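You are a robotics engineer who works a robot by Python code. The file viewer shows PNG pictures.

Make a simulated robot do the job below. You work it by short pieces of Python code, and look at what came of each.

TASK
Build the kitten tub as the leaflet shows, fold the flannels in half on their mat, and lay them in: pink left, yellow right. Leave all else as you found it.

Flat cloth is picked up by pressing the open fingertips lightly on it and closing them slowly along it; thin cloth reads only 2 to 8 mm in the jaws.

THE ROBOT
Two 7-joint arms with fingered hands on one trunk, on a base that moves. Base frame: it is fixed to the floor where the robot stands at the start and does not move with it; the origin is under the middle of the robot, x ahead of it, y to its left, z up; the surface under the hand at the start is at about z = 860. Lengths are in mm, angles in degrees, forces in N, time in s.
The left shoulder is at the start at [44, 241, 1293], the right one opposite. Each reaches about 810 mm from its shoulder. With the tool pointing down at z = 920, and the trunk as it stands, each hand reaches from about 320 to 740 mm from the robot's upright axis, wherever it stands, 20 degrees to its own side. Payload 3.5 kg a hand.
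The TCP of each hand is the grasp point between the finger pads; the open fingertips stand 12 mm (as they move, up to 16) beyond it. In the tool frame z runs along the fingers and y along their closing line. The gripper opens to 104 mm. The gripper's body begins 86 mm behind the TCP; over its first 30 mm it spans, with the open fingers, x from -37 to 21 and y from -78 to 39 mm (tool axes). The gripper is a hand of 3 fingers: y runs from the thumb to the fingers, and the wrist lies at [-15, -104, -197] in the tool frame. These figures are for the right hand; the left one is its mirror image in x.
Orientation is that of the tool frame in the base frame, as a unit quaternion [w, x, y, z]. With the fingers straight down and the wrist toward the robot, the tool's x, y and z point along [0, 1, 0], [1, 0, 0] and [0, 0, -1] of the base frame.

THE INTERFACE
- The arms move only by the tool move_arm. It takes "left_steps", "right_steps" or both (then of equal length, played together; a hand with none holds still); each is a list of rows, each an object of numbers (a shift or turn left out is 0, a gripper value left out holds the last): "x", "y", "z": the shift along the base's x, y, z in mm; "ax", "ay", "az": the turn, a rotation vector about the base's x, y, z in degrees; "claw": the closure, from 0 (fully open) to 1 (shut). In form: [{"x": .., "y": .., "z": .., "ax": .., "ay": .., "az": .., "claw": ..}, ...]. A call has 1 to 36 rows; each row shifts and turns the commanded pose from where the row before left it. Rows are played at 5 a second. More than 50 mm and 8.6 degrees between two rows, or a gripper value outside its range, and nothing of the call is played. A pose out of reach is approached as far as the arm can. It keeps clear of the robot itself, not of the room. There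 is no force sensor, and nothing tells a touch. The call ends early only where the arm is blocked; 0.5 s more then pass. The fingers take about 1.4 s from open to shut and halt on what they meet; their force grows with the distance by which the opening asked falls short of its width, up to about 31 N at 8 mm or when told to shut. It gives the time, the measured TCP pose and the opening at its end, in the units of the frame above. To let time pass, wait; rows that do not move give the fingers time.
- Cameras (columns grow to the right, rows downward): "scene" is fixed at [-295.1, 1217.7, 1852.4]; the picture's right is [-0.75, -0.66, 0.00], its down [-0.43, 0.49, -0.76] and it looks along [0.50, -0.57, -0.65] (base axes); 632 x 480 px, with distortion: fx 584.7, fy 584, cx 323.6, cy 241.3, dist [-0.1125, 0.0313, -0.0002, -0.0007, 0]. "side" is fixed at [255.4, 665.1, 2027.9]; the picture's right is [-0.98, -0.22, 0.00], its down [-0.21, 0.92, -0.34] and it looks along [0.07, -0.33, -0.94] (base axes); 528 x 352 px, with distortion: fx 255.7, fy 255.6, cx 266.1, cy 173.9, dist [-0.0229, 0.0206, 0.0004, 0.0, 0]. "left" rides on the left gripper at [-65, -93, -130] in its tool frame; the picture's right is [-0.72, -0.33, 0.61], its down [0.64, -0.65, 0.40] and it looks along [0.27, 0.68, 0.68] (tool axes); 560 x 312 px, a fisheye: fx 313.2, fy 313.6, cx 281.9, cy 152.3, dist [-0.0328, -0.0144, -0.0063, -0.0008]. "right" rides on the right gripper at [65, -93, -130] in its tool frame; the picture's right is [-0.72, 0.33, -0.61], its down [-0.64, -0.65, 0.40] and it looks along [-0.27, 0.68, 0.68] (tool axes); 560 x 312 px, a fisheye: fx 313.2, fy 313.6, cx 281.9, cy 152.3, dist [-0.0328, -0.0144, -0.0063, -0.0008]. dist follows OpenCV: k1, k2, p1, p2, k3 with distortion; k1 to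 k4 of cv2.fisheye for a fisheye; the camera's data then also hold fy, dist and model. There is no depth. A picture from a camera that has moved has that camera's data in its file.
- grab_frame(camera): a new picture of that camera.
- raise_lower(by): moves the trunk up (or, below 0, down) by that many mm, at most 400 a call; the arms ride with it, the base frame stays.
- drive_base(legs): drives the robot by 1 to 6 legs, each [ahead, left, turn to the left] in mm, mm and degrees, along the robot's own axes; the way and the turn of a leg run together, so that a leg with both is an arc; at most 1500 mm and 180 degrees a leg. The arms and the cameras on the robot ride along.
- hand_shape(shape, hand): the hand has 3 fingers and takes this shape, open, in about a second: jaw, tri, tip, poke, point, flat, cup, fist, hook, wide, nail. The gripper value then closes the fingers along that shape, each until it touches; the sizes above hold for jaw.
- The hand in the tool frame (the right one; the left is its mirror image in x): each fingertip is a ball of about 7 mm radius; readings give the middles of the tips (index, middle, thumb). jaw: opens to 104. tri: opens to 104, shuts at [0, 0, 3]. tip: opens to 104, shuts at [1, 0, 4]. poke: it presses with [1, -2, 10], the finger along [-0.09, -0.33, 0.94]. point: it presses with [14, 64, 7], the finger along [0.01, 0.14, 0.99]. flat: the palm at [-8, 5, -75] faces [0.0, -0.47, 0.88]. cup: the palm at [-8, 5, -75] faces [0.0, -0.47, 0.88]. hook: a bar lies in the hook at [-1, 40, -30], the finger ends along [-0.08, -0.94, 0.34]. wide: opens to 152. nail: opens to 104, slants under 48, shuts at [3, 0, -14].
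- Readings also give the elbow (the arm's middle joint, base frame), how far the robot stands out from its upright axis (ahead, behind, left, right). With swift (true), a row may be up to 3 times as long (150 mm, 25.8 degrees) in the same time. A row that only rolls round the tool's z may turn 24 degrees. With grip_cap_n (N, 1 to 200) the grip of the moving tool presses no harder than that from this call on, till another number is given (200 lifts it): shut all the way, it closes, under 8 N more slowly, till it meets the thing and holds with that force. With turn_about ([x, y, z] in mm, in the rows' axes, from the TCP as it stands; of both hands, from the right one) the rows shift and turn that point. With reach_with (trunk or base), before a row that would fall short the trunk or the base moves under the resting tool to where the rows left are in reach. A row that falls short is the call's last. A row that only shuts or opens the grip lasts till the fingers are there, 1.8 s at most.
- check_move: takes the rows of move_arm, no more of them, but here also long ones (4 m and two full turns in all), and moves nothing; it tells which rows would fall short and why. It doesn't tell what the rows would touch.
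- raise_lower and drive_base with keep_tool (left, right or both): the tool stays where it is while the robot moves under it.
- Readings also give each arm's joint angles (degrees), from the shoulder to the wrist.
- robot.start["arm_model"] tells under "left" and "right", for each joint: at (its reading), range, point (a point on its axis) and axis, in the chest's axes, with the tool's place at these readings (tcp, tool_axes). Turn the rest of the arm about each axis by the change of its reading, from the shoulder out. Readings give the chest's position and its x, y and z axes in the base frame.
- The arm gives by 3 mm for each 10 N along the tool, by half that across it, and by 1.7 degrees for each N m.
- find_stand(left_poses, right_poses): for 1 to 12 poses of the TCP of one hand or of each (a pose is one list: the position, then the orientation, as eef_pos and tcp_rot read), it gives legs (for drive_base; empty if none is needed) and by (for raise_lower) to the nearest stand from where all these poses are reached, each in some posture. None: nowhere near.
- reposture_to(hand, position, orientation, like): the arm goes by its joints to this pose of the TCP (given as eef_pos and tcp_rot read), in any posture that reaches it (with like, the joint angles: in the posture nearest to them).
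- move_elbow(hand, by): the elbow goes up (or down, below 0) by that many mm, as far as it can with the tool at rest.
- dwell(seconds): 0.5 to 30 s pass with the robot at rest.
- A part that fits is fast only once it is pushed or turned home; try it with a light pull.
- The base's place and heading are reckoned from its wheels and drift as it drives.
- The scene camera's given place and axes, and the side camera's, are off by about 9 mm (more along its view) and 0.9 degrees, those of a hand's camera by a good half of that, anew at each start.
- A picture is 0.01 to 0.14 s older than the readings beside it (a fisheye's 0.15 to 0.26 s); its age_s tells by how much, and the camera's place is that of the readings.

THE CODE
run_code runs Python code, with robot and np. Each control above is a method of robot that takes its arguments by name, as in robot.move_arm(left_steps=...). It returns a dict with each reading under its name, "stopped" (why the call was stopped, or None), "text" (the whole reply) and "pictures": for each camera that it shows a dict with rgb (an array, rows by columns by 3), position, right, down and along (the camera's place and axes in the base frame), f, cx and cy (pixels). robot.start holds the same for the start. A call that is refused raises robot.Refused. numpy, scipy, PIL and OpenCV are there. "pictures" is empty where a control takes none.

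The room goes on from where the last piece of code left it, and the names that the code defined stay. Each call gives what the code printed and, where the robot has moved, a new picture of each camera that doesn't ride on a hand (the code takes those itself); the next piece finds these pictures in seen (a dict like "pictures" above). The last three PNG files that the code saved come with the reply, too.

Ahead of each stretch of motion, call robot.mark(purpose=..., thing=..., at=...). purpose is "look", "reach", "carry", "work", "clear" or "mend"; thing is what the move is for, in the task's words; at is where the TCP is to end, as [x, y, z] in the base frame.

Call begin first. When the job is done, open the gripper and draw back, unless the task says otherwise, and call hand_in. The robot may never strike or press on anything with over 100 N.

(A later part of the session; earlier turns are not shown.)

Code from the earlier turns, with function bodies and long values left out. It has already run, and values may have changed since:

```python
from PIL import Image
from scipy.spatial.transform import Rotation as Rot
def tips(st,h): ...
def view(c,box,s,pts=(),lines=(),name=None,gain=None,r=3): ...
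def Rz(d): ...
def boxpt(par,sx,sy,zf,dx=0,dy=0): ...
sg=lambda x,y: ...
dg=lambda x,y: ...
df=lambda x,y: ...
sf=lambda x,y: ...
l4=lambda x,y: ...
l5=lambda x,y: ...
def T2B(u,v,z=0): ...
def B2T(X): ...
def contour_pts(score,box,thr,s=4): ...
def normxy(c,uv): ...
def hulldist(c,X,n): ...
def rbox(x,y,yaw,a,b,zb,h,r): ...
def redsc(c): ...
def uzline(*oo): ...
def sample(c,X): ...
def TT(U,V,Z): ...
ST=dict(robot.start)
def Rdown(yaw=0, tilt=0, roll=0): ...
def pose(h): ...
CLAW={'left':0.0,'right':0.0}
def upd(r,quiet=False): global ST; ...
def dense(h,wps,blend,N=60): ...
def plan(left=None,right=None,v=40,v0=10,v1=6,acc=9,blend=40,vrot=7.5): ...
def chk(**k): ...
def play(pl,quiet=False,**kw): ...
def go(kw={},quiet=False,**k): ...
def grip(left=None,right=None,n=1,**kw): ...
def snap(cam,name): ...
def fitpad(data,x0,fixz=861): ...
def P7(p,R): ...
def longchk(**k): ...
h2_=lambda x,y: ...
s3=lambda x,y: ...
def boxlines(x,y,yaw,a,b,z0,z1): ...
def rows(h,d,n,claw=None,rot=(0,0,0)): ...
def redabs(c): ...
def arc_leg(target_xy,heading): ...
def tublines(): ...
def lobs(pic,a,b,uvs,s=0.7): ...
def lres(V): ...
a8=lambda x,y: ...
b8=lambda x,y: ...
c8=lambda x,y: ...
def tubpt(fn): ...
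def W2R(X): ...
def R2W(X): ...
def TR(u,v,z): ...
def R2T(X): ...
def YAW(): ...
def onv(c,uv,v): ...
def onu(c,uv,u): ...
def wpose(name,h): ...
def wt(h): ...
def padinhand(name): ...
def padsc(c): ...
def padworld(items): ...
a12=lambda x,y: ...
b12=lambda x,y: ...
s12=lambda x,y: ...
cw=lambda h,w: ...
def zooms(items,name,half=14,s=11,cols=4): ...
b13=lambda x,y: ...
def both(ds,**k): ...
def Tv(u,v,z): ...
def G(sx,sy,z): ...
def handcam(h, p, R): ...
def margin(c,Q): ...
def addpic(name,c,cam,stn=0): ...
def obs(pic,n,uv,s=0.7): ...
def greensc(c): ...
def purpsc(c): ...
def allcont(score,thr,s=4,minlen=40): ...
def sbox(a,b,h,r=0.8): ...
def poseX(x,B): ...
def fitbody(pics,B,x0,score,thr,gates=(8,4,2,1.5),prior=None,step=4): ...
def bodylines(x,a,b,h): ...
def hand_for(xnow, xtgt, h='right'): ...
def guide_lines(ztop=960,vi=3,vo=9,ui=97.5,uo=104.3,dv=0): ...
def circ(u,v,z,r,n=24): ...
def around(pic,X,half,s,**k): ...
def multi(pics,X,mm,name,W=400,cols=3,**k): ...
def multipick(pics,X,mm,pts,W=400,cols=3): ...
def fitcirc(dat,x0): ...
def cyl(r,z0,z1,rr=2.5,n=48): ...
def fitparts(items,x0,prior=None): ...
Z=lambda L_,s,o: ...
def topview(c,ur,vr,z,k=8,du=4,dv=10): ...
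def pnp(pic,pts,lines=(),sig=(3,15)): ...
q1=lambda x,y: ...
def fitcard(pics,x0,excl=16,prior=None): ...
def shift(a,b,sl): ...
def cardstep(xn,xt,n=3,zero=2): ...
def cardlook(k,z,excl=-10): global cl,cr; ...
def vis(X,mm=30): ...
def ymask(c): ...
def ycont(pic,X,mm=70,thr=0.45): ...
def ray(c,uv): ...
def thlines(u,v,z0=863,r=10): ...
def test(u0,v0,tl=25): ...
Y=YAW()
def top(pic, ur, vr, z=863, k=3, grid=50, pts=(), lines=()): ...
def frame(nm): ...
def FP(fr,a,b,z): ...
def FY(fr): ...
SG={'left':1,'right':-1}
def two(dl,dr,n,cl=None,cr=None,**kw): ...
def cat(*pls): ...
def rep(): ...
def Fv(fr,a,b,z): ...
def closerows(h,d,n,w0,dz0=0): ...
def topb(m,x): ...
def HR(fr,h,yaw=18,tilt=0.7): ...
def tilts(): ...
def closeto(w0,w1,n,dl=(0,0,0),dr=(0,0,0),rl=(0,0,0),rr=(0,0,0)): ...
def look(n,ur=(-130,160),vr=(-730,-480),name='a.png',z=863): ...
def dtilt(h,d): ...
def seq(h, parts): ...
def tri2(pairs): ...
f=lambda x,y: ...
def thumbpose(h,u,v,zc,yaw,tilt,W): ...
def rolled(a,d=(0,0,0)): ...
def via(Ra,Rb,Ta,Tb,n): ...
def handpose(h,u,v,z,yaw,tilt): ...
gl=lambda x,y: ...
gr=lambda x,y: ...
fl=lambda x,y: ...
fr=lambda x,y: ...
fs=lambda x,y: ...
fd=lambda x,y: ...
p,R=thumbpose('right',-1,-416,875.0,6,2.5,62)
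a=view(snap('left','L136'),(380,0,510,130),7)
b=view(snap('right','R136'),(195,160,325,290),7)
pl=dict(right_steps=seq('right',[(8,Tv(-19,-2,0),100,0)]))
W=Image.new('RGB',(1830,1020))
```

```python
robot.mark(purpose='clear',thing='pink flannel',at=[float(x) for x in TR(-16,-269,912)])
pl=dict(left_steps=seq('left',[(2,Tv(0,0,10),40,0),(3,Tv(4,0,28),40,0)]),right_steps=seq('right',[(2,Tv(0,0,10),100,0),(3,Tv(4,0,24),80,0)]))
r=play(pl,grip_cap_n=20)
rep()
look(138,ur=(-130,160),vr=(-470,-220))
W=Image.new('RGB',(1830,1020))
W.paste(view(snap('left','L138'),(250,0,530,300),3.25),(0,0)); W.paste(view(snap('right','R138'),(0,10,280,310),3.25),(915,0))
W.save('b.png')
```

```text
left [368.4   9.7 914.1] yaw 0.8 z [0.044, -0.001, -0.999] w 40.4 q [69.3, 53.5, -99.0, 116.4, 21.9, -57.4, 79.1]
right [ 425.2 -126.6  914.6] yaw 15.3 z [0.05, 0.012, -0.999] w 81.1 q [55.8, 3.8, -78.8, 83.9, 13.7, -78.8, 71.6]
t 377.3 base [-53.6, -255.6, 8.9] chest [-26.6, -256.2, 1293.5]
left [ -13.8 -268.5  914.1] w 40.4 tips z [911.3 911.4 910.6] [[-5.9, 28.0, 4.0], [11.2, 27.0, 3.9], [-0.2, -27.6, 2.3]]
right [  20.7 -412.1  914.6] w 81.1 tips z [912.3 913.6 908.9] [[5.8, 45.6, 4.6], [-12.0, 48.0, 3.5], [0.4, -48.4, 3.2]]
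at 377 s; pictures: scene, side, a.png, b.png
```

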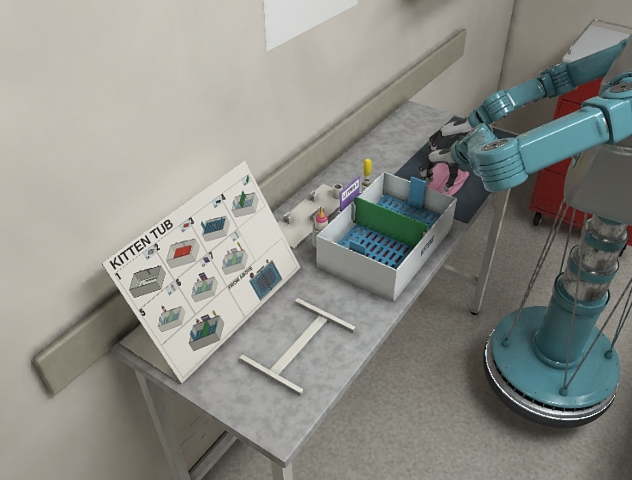

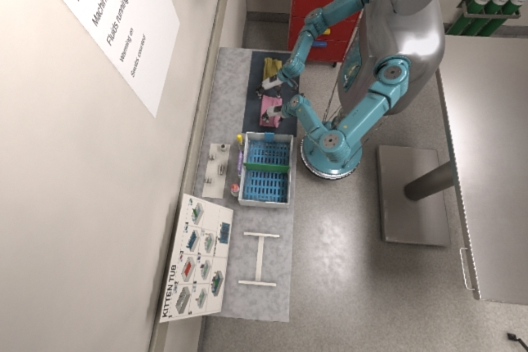

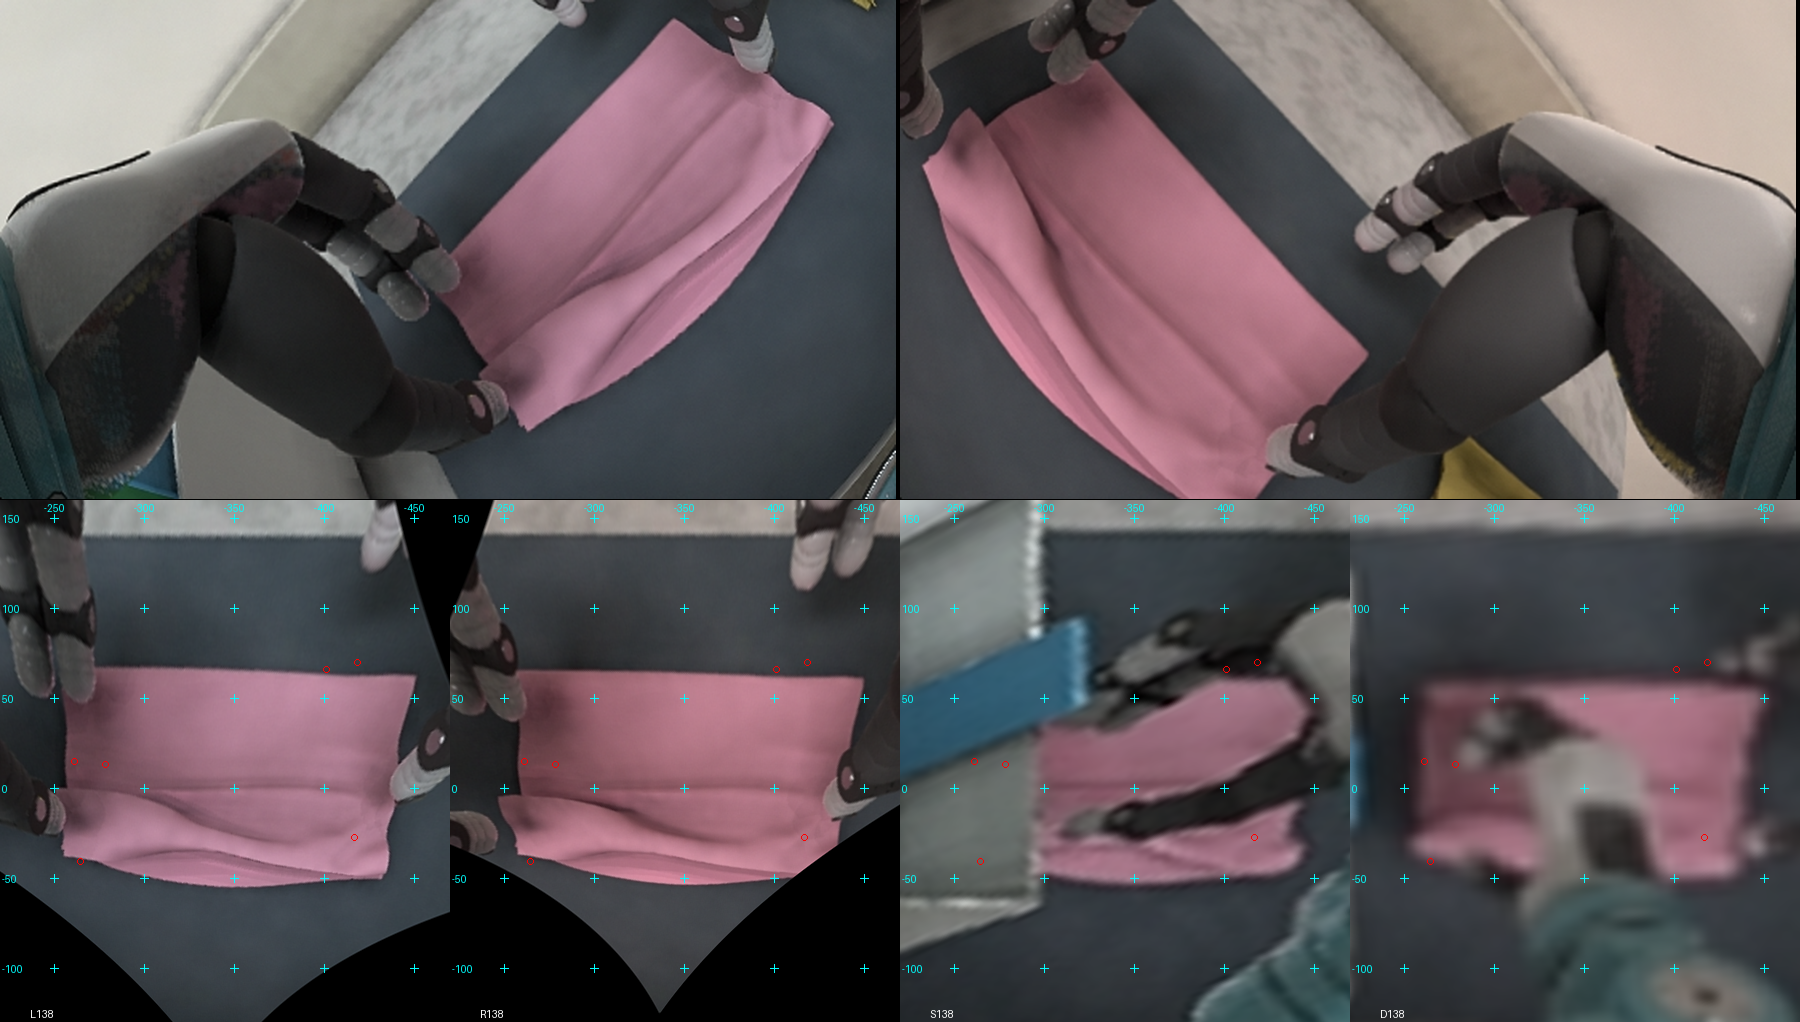

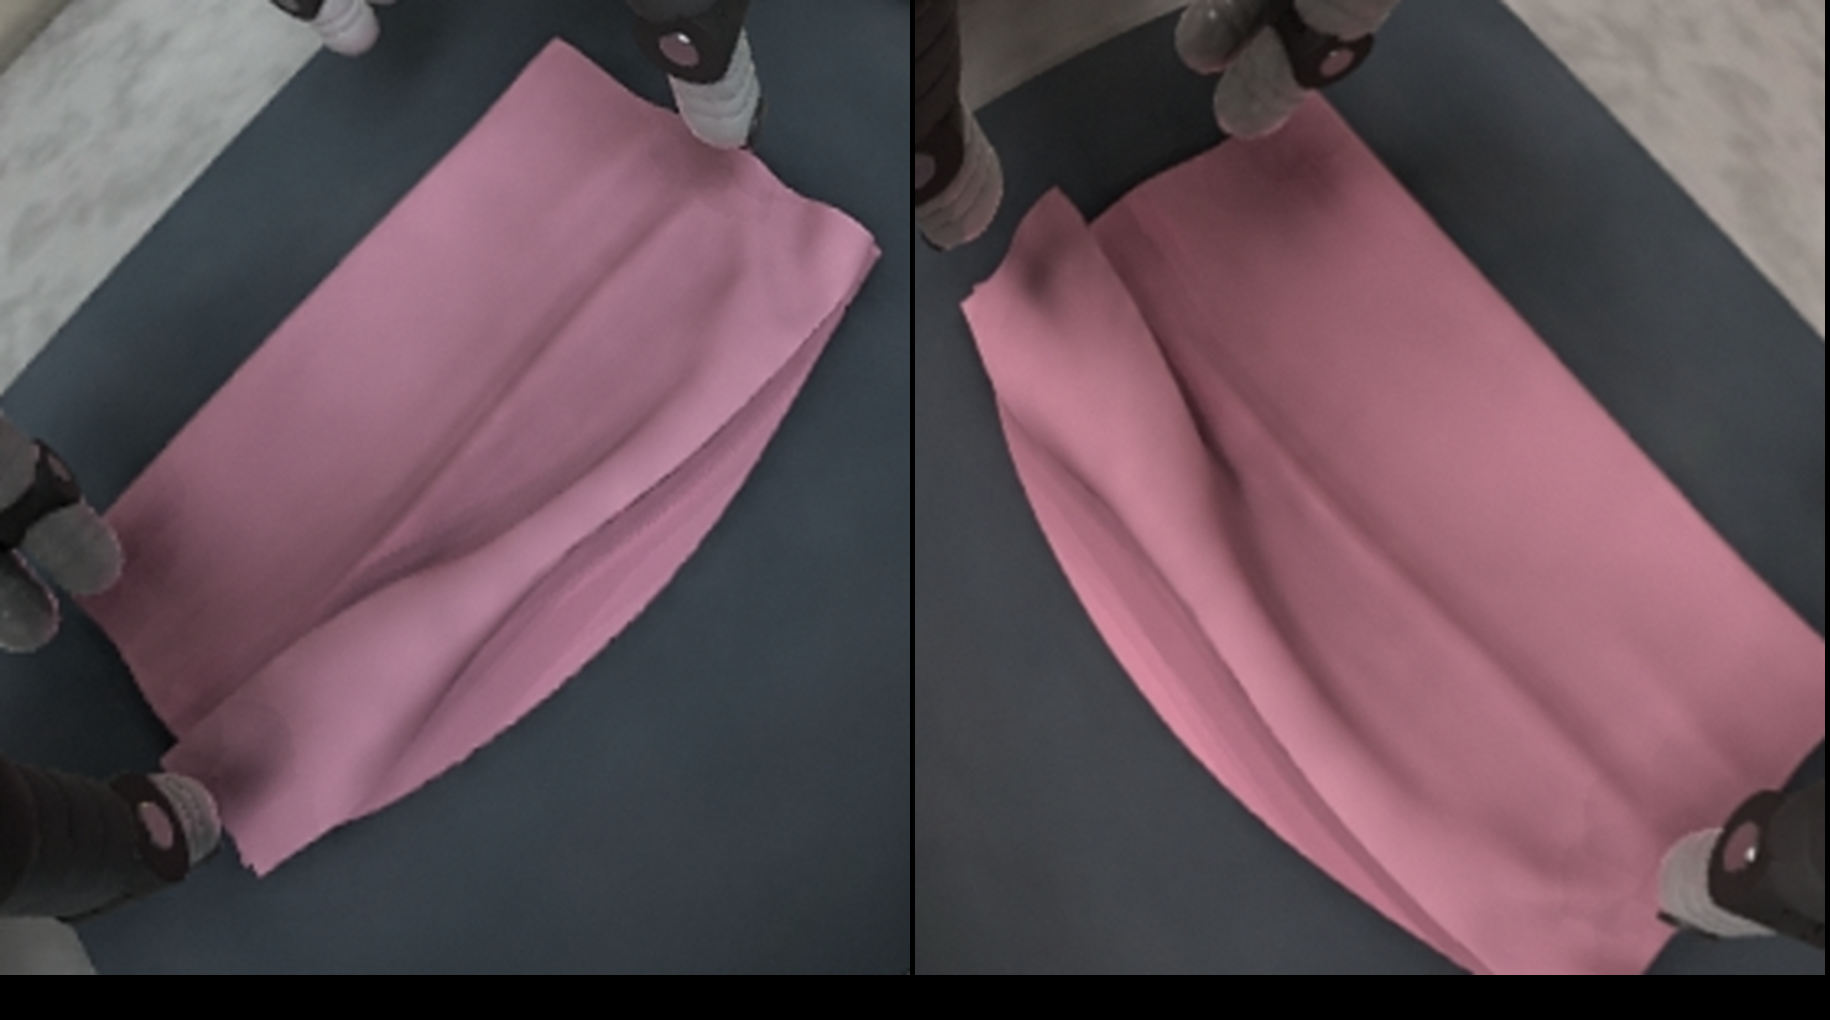

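```python
cL=snap('left','L139'); cR=snap('right','R139'); cS=snap('scene','S139'); cD=snap('side','D139')
fl=lambda x,y:(250+x/3.25-0.5,y/3.25-0.5); fr=lambda x,y:((x-915)/3.25-0.5,10+y/3.25-0.5)
print('hump',tri2([('L139',fl(163,762)),('R139',fr(1058,188))]))
print('cornerL',tri2([('L139',fl(258,876)),('R139',fr(962,305))]))
print('creaseR',tri2([('L139',fl(558,38)),('R139',(467/1.6-0.5,355/1.6-0.5))]))
W=Image.new('RGB',(1830,900))
W.paste(view(cS,(410,135,490,210),11),(0,0)); W.paste(view(cD,(245,50,320,135),10),(920,0))
W.save('b.png')
print(robot.start['arm_model']['left'])
print({k:ST[k] for k in ST if 'stand' in k or 'chest' in k or 'out' in k or 'base' in k})
```

```text
hump (array([ -12.1, -257.4,  878.6]), 0.0)
cornerL (array([ -33.6, -252.7,  855.2]), 0.6)
creaseR (array([  52.7, -444.5,  871.1]), 0.0)
{'at': [-32.36, 38.44, 70.68, 123.48, 74.35, -90.07, -15.87], 'range': [[-66.0, 170.0], [-23.0, 147.0], [-147.0, 147.0], [2.0, 144.0], [-164.0, 164.0], [-115.0, 115.0], [-172.0, 172.0]], 'point': [[20.0, 173.5, 0.0], [20.0, 240.5, 0.0], [-17.9, 296.8, -59.9], [-89.4, 449.3, -190.4], [-25.3, 500.2, -145.0], [112.2, 552.0, -25.6], [148.2, 552.0, -67.2]], 'axis': [[0.0, -1.0, 0.0], [0.8447, 0.0, -0.5353], [0.4193, -0.6217, 0.6616], [0.687, -0.2592, -0.6789], [-0.7263, -0.2735, -0.6306], [0.2067, -0.9619, 0.179], [-0.6546, 0.0, 0.756]], 'slides': [False, False, False, False, False, False, False], 'tcp': [229.8, 536.9, -215.3], 'tool_axes': [[0.0, 1.0, 0.0], [0.9977, 0.0, 0.0679], [0.0679, 0.0, -0.9977]]}
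{'stands out': [563.0, 240.0, 532.0, 301.0], 'chest position': [-26.6, -256.2, 1293.5], 'chest axes': [[0.9861, 0.1517, -0.0676], [-0.1521, 0.9884, 0.0], [0.0668, 0.0103, 0.9977]], "right joints allow a turn about the tool's z of": [60.0, -110.0], "left joints allow a turn about the tool's z of": [40.0, -40.0]}
at 377 s; pictures: b.png
```

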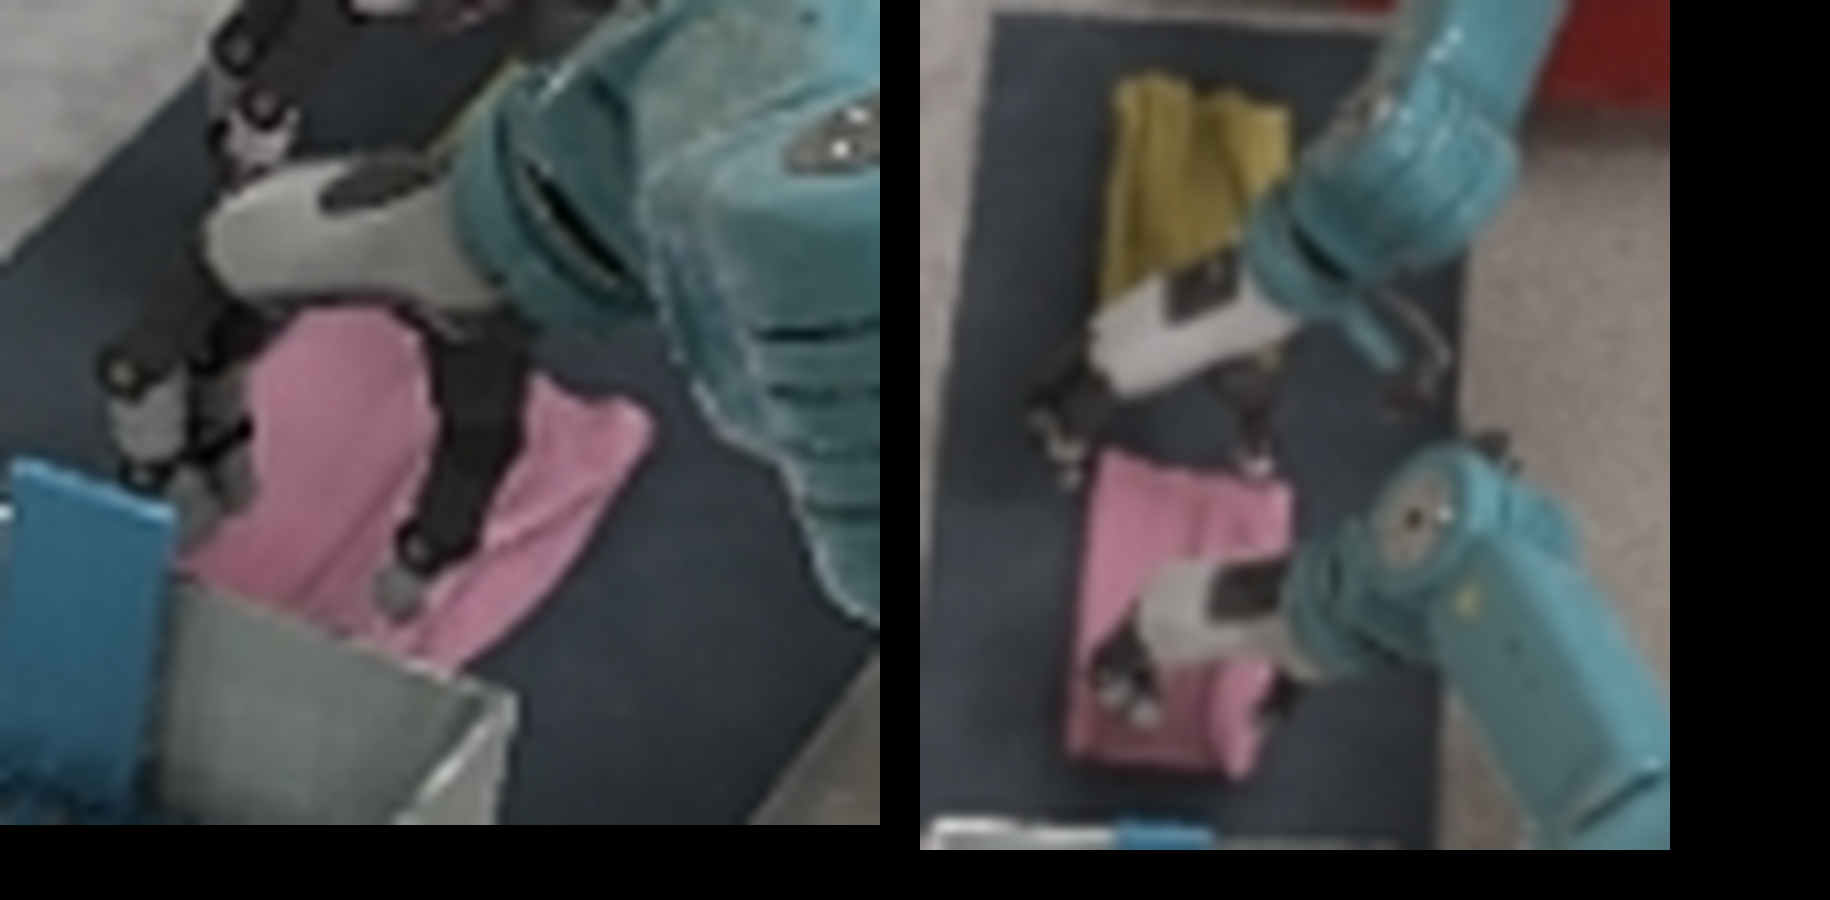

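```python
bx,by,bh=ST['robot x, y, heading']; print(bx,by,bh,R2T(np.array([bx,by,0])),Y, ST['trunk travel left (down, up)'])
def asif(stand,hd,p,R):
    # stand in T (u,v), hd heading relative to the tub's u axis
    s=TR(stand[0],stand[1],0)[:2]; H=Y+hd
    M=Rz(bh-H); q=M@(p-np.r_[s,0])+np.array([bx,by,0]); return q,M@R
def pair(cu,cv,z,rot,span=124,toe=13,tilt=2.5):
    out={}
    for h in SG:
        d=Rz(rot)@np.array([0,SG[h]*span/2,0])
        out[h]=(TR(cu+d[0],cv+d[1],z),Rdown(Y+rot-SG[h]*toe,tilt))
    return out
def rowsfor(wps):
    out={}
    for h in SG:
        p,R=pose(h); rw=[]
        for w in wps:
            q,Rn=w[h]; d=q-p; a=np.degrees(Rot.from_matrix(Rn@R.T).as_rotvec()); rw.append(dict(x=float(d[0]),y=float(d[1]),z=float(d[2]),ax=float(a[0]),ay=float(a[1]),az=float(a[2]))); p,R=q,Rn
        out[h+'_steps']=rw
    return out
def test(stand,hd,poses,pre=None):
    w=([pre] if pre else [])+[{h:asif(stand,hd,*P[h]) for h in SG} for P in poses]
    t=robot.check_move(**rowsfor(w))['text']
    return t.split('\nleft fingertips')[0][:400]
pre=pair(20,-400,1100,10)
PK=[pair(-3,20,1110,90),pair(-3,20,1020,90),pair(-3,118,910,90,tilt=10)]
YL=[pair(-3,-145,1110,90),pair(-3,-145,1020,90),pair(-3,-40,912,90,tilt=15)]
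for st,hd in [((-400,-330),45),((-400,-300),55),((-410,-250),45),((-400,-380),50),((-400,-330),30)]:
    print(st,hd,'PINK',test(st,hd,PK,pre)); print('    YEL',test(st,hd,YL,pre))
```

```text
-53.6 -255.6 8.9 [-472.5 -463.7    0. ] 9.084141686791067 [-388.0, 366.0]
(-400, -330) 45 PINK right hand would fall short: row 4 (row 4: the arm is stretched; short by 3.0 mm and 0.0 degrees; the last pose is in reach with the trunk moved by -100.0 mm; with reach_with the robot looks for a place from which the rows are in reach)
    YEL every row is in reach
(-400, -300) 55 PINK every row is in reach
    YEL left hand would fall short: row 2, 3, 4 (row 2: joint 2, 6 at its end (1 is at the shoulder); short by 36.0 mm and 2.0 degrees; no clear posture reaches the last pose from here; it does with the base 0.0 mm ahead and -100.0 to the left; it does with the tool turned by [-3.0, -14.0, -3.0] degrees about the base axes; with reach_with the robot looks for a place from which the rows are in reach)
(-410, -250) 45 PINK every row is in reach
    YEL left hand would fall short: row 2, 3, 4 (row 2: joint 2, 6 at its end (1 is at the shoulder); short by 36.0 mm and 4.0 degrees; the last pose is in reach with the trunk moved by -300.0 mm; with reach_with the robot looks for a place from which the rows are in reach)
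(-400, -380) 50 PINK right hand would fall short: row 4 (row 4: the arm is stretched; short by 31.0 mm and 2.0 degrees; the last pose is in reach with the trunk moved by -150.0 mm; with reach_with the robot looks for a place from which the rows are in reach)
    YEL every row is in reach
(-400, -330) 30 PINK right hand would fall short: row 4 (row 4: the arm is stretched; short by 99.0 mm and 6.0 degrees; the last pose is in reach with the trunk moved by -150.0 mm; with reach_with the robot looks for a place from which the rows are in reach)
    YEL every row is in reach
at 377 s; pictures: scene, side
```

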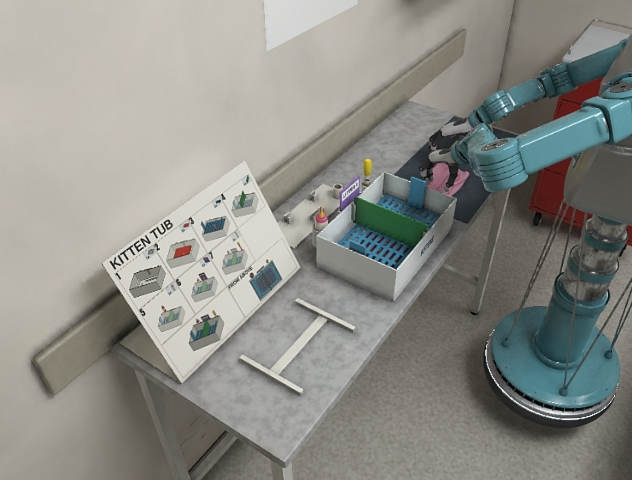

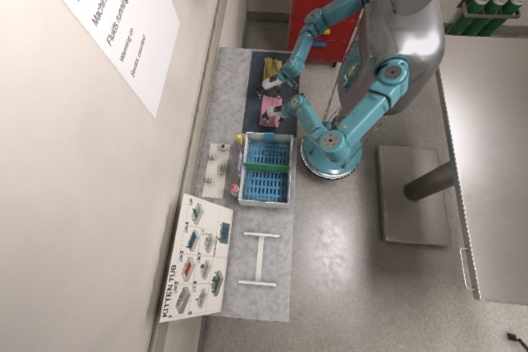

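```python
robot.mark(purpose='work',thing='pink flannel',at=[float(x) for x in TR(17,-277,880)])
p,R=thumbpose('left',-21,-271,875.3,-8,2.5,80)
print(R2T(p))
r=go(left=[(p+np.array([0,0,24.]),R,cw('left',80)),(p+np.array([0,0,3.]),R,cw('left',80))],v=14,v0=8,v1=4,acc=5,blend=12)
rep()
zt=tips(ST,'left')[2,2]
dz=float(np.clip(875.0-zt,-5,0))
r=play(dict(left_steps=seq('left',[(1,Tv(0,0,dz),80,0),(4,Tv(-8,1,0),96,0)])))
rep()
look(140,ur=(-130,160),vr=(-470,-220))
```

```text
[  25.4 -277.5  879.7]
left [409.4   7.1 883.6] yaw 1.1 z [0.042, 0.003, -0.999] w 78.4 q [68.4, 46.2, -99.5, 103.3, 22.8, -51.8, 78.0]
right [ 425.1 -126.5  914.5] yaw 15.3 z [0.05, 0.012, -0.999] w 79.5 q [55.7, 3.7, -78.9, 83.7, 13.7, -78.6, 71.7]
t 379.1 base [-53.5, -255.6, 8.9] chest [-26.0, -256.9, 1296.2]
left [  26.3 -277.6  883.6] w 78.4 tips z [881.7 881.5 879.1] [[-6.5, 46.1, 3.8], [11.1, 47.0, 4.1], [-0.3, -47.8, 2.5]]
right [  20.6 -412.   914.5] w 79.5 tips z [913.  913.4 908.8] [[5.7, 47.0, 3.9], [-11.0, 47.1, 3.5], [0.4, -48.4, 3.2]]
left [403.    7.5 878.6] yaw 1.1 z [0.041, 0.005, -0.999] w 95.4 q [67.2, 46.7, -99.4, 103.8, 21.3, -51.8, 78.8]
right [ 425.2 -126.5  914.5] yaw 15.3 z [0.05, 0.012, -0.999] w 79.5 q [55.7, 3.8, -78.9, 83.7, 13.7, -78.6, 71.7]
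t 380.4 base [-53.6, -255.6, 8.9] chest [-26.0, -256.8, 1296.2]
left [  20.  -276.1  878.6] w 95.4 tips z [876.7 876.7 874.7] [[-7.2, 55.1, 4.1], [11.2, 55.0, 4.2], [0.0, -57.5, 1.5]]
right [  20.7 -412.   914.5] w 79.5 tips z [913.  913.4 908.8] [[5.7, 47.0, 3.9], [-11.0, 47.1, 3.5], [0.4, -48.4, 3.2]]
at 380 s; pictures: scene, side, a.png
```

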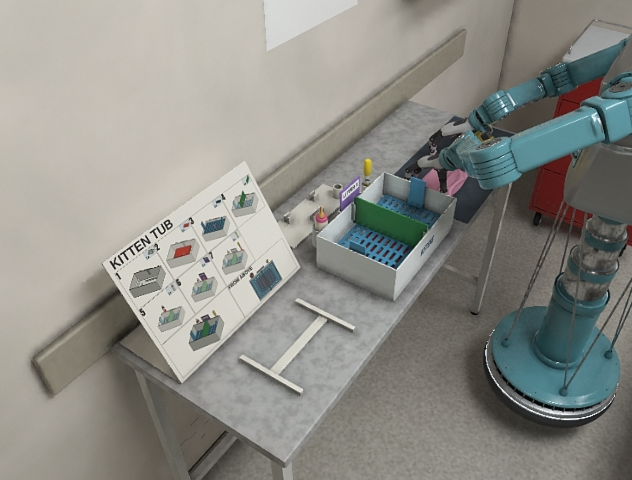

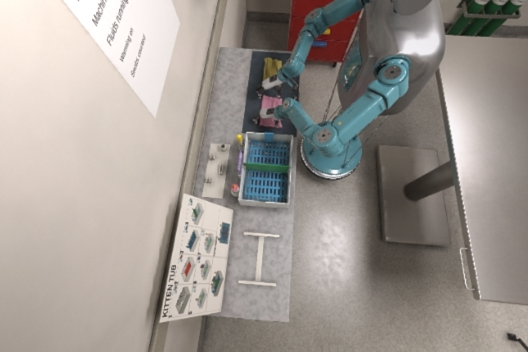

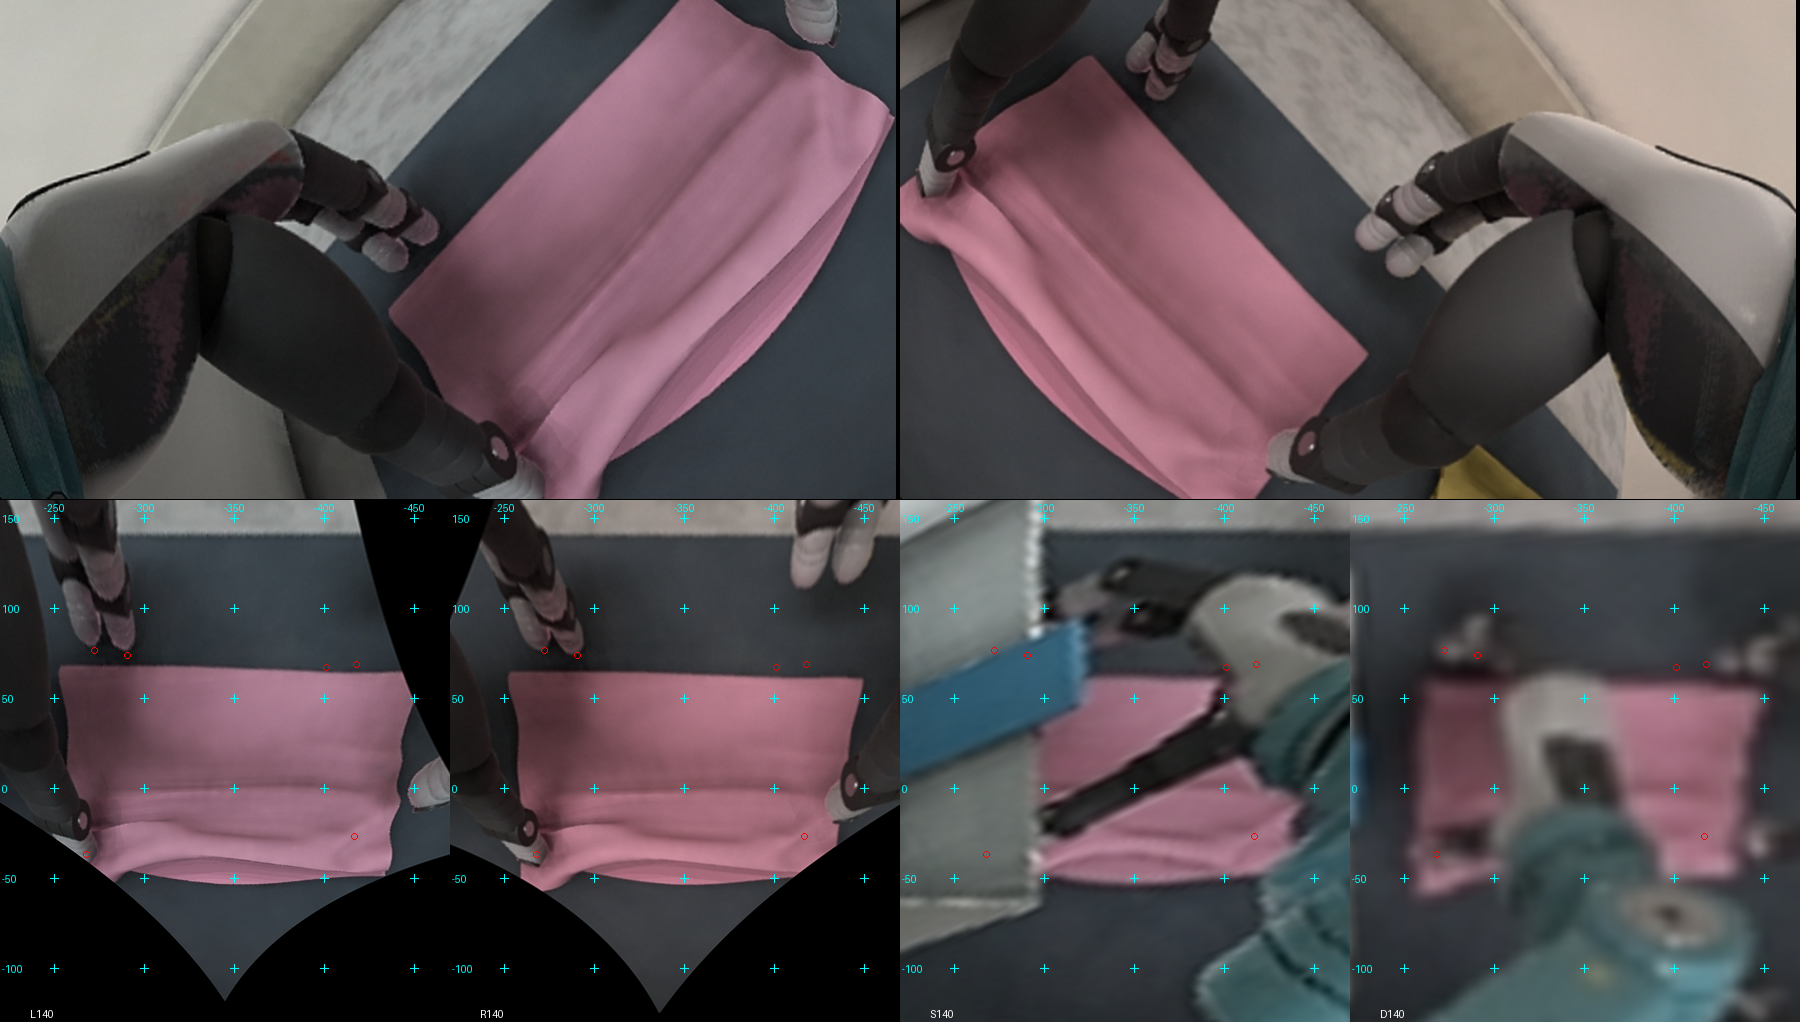

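```python
robot.mark(purpose='reach',thing='pink flannel',at=[float(x) for x in TR(49,-291,876)])
RL=Rdown(Y-20,-3.5); RR=Rdown(Y+7,-3.5)
pL,R0=pose('left'); pR,R1=pose('right')
pl=plan(left=[(pL+np.array([0,0,24.]),R0,cw('left',92)),(TR(45,-289,908),RL,cw('left',40)),(TR(49,-291,899),RL,cw('left',28))],
        right=[(pR,R1,cw('right',70)),(TR(43,-413,908),RR,cw('right',40)),(TR(46,-413,899),RR,cw('right',28))],v=16,v0=8,v1=4,acc=5,blend=10)
print(len(pl['left_steps']))
c=robot.check_move(**pl); print(c['text'][:100])
r=play(pl)
rep()
look(141,ur=(-130,160),vr=(-470,-220))
```

```text
7
every row is in reach
left fingertips at the last pose, as now bent (base frame): [[485.0, -21.0, 89
left [433.5  -2.3 900. ] yaw -10.9 z [-0.058, 0.014, -0.998] w 30.3 q [78.1, 42.4, -104.2, 95.2, 45.1, -43.1, 55.5]
right [ 451.4 -123.8  898.3] yaw 15.8 z [-0.066, -0.018, -0.998] w 30.6 q [58.0, 0.1, -75.4, 70.6, 22.4, -73.3, 63.3]
t 382.3 base [-53.5, -255.6, 8.9] chest [-26.5, -256.2, 1293.5]
left [  48.6 -290.7  900. ] w 30.3 tips z [895.6 895.2 899.7] [[-5.9, 17.5, 3.3], [10.0, 20.4, 3.6], [1.4, -23.0, 1.7]]
right [  47.  -413.5  898.3] w 30.6 tips z [893.4 892.9 896.8] [[6.5, 19.9, 3.6], [-10.6, 20.6, 4.0], [0.5, -22.2, 3.0]]
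at 382 s; pictures: scene, side, a.png
```

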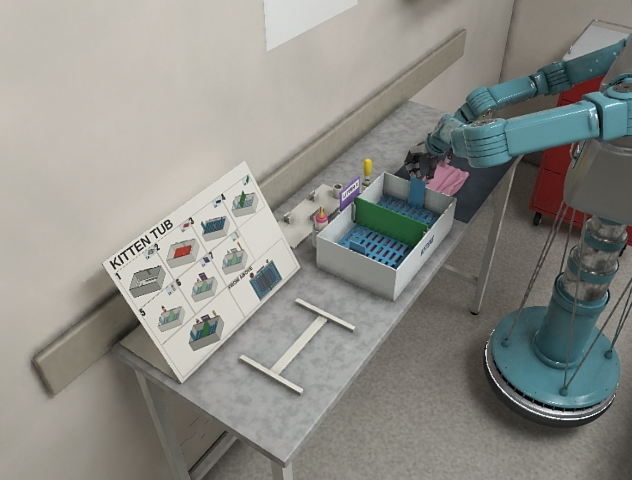

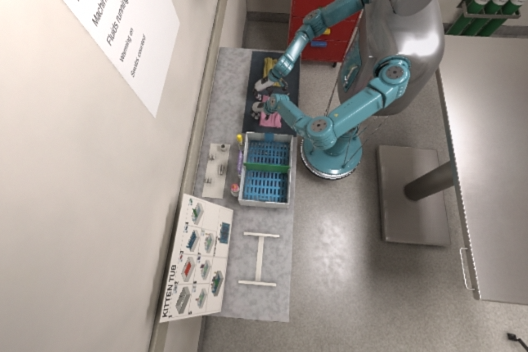

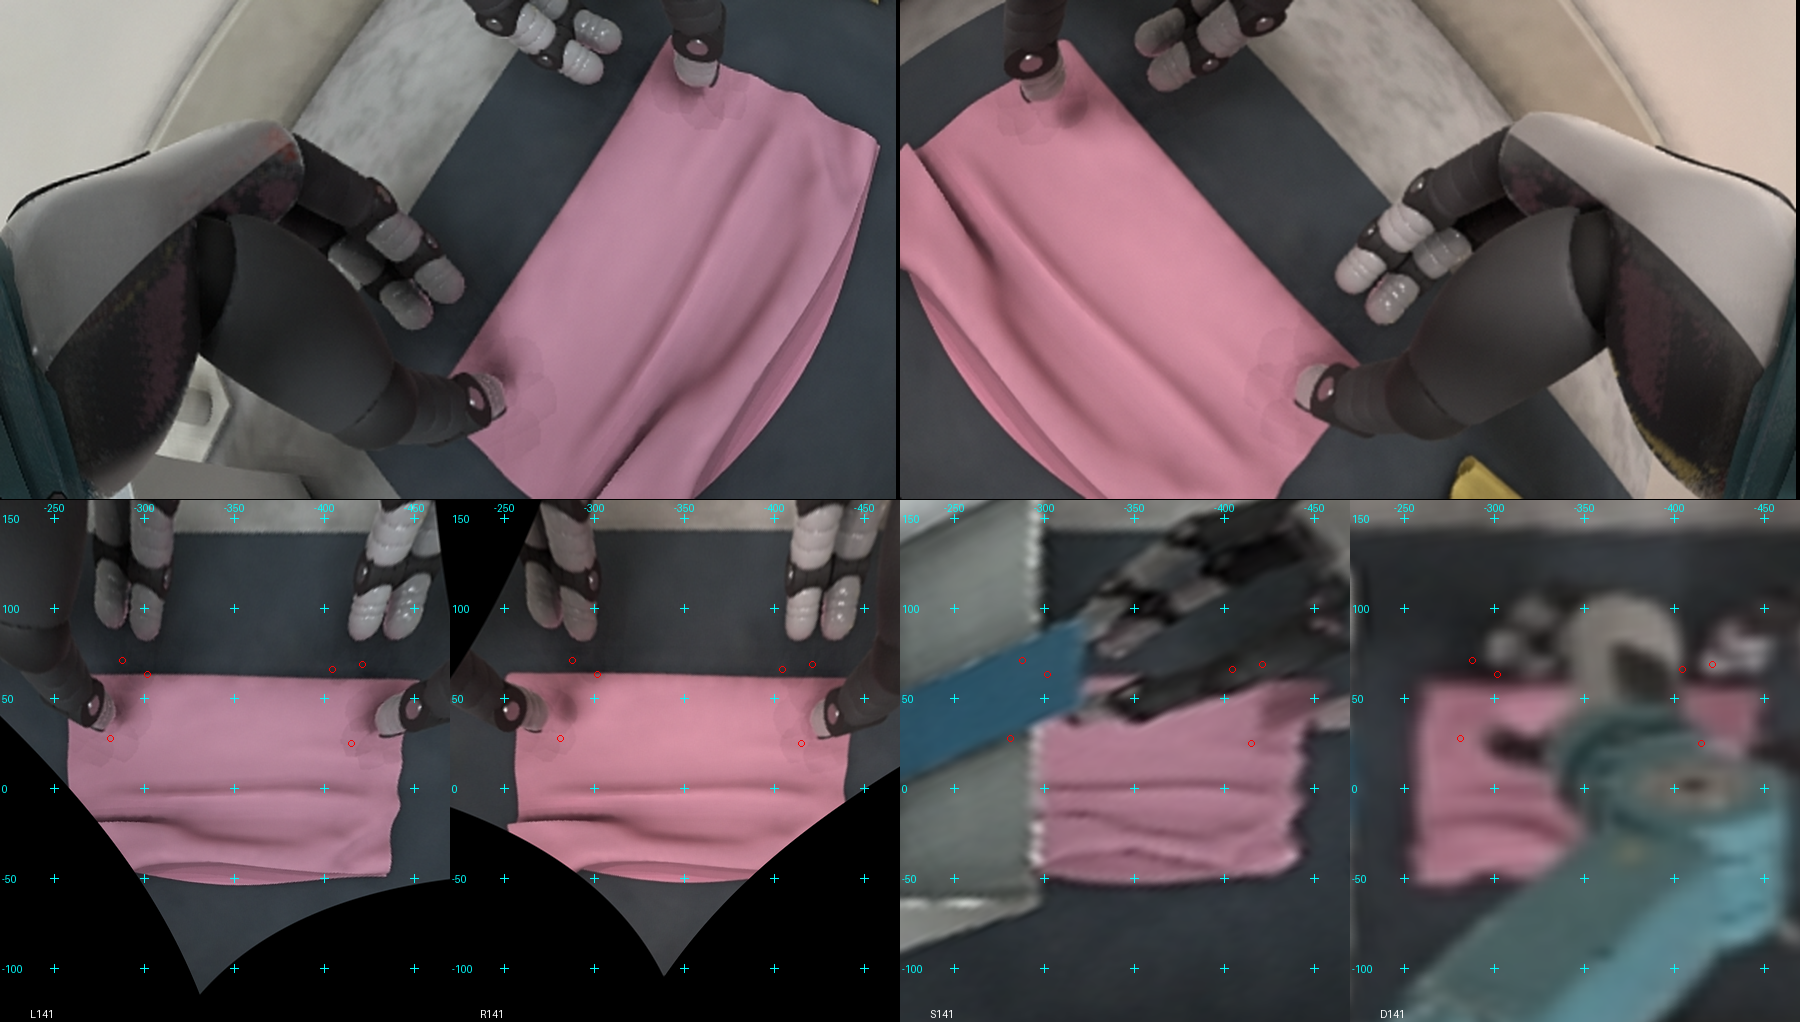

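```python
dl=Rz(-20)@np.array([1,0,0]); dr=Rz(7)@np.array([1,0,0])
pl=dict(left_steps=seq('left',[(2,Tv(4,-1,-16),28,0),(2,Tv(0,0,-8.2),28,0)]),right_steps=seq('right',[(2,Tv(1,0,-15),28,0),(2,Tv(0,0,-7),28,0)]))
r=play(pl,grip_cap_n=16)
rep()
W=Image.new('RGB',(1830,1820))
W.paste(view(snap('left','L142'),(220,0,520,300),3),(0,0)); W.paste(view(snap('right','R142'),(40,0,340,300),3),(915,0))
pl=dict(left_steps=seq('left',[(6,Tv(-6*dl[0],-6*dl[1],0),5,0),(2,Tv(-1,0,1),0,0)]),right_steps=seq('right',[(6,Tv(-6*dr[0],-6*dr[1],0),5,0),(2,Tv(-1,0,1),0,0)]))
r=play(pl,grip_cap_n=16)
rep()
W.paste(view(snap('left','L143'),(220,0,520,300),3),(0,910)); W.paste(view(snap('right','R143'),(40,0,340,300),3),(915,910))
W.save('b.png')
```

```text
left [438.   -3.8 876.3] yaw -10.8 z [-0.057, 0.012, -0.998] w 29.3 q [75.0, 40.4, -104.0, 90.8, 43.2, -40.5, 55.6]
right [ 452.  -125.1  875.8] yaw 15.8 z [-0.063, -0.017, -0.998] w 27.1 q [56.4, -0.7, -76.1, 67.1, 21.0, -69.9, 63.2]
t 383.7 base [-53.6, -255.6, 8.9] chest [-26.6, -256.3, 1293.5]
left [  52.8 -292.8  876.3] w 29.3 tips z [871.7 871.  875.2] [[-6.1, 20.7, 3.4], [10.7, 21.3, 4.1], [0.6, -22.8, 2.4]]
right [  47.4 -414.8  875.8] w 27.1 tips z [870.8 870.5 874.3] [[5.5, 20.5, 3.7], [-10.6, 20.6, 4.0], [0.5, -22.2, 3.0]]
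left [430.6  -2.3 874.9] yaw -10.8 z [-0.058, 0.014, -0.998] w 6.2 q [74.6, 41.3, -103.8, 92.6, 42.0, -41.3, 56.5]
right [ 445.3 -126.4  877.3] yaw 15.8 z [-0.063, -0.017, -0.998] w 5.6 q [55.8, 0.1, -76.2, 69.7, 20.3, -71.3, 64.1]
t 386.2 base [-53.5, -255.6, 8.9] chest [-26.4, -256.2, 1293.5]
left [  45.7 -290.2  874.9] w 6.2 tips z [871.1 873.6 873.6] [[-6.3, 10.2, 3.2], [11.7, 6.1, 1.0], [-2.3, -3.4, 1.5]]
right [  40.6 -415.1  877.3] w 5.6 tips z [872.8 874.7 875.6] [[5.8, 7.8, 4.0], [-10.9, 7.1, 2.1], [0.4, -5.4, 2.1]]
at 386 s; pictures: scene, side, b.png
```

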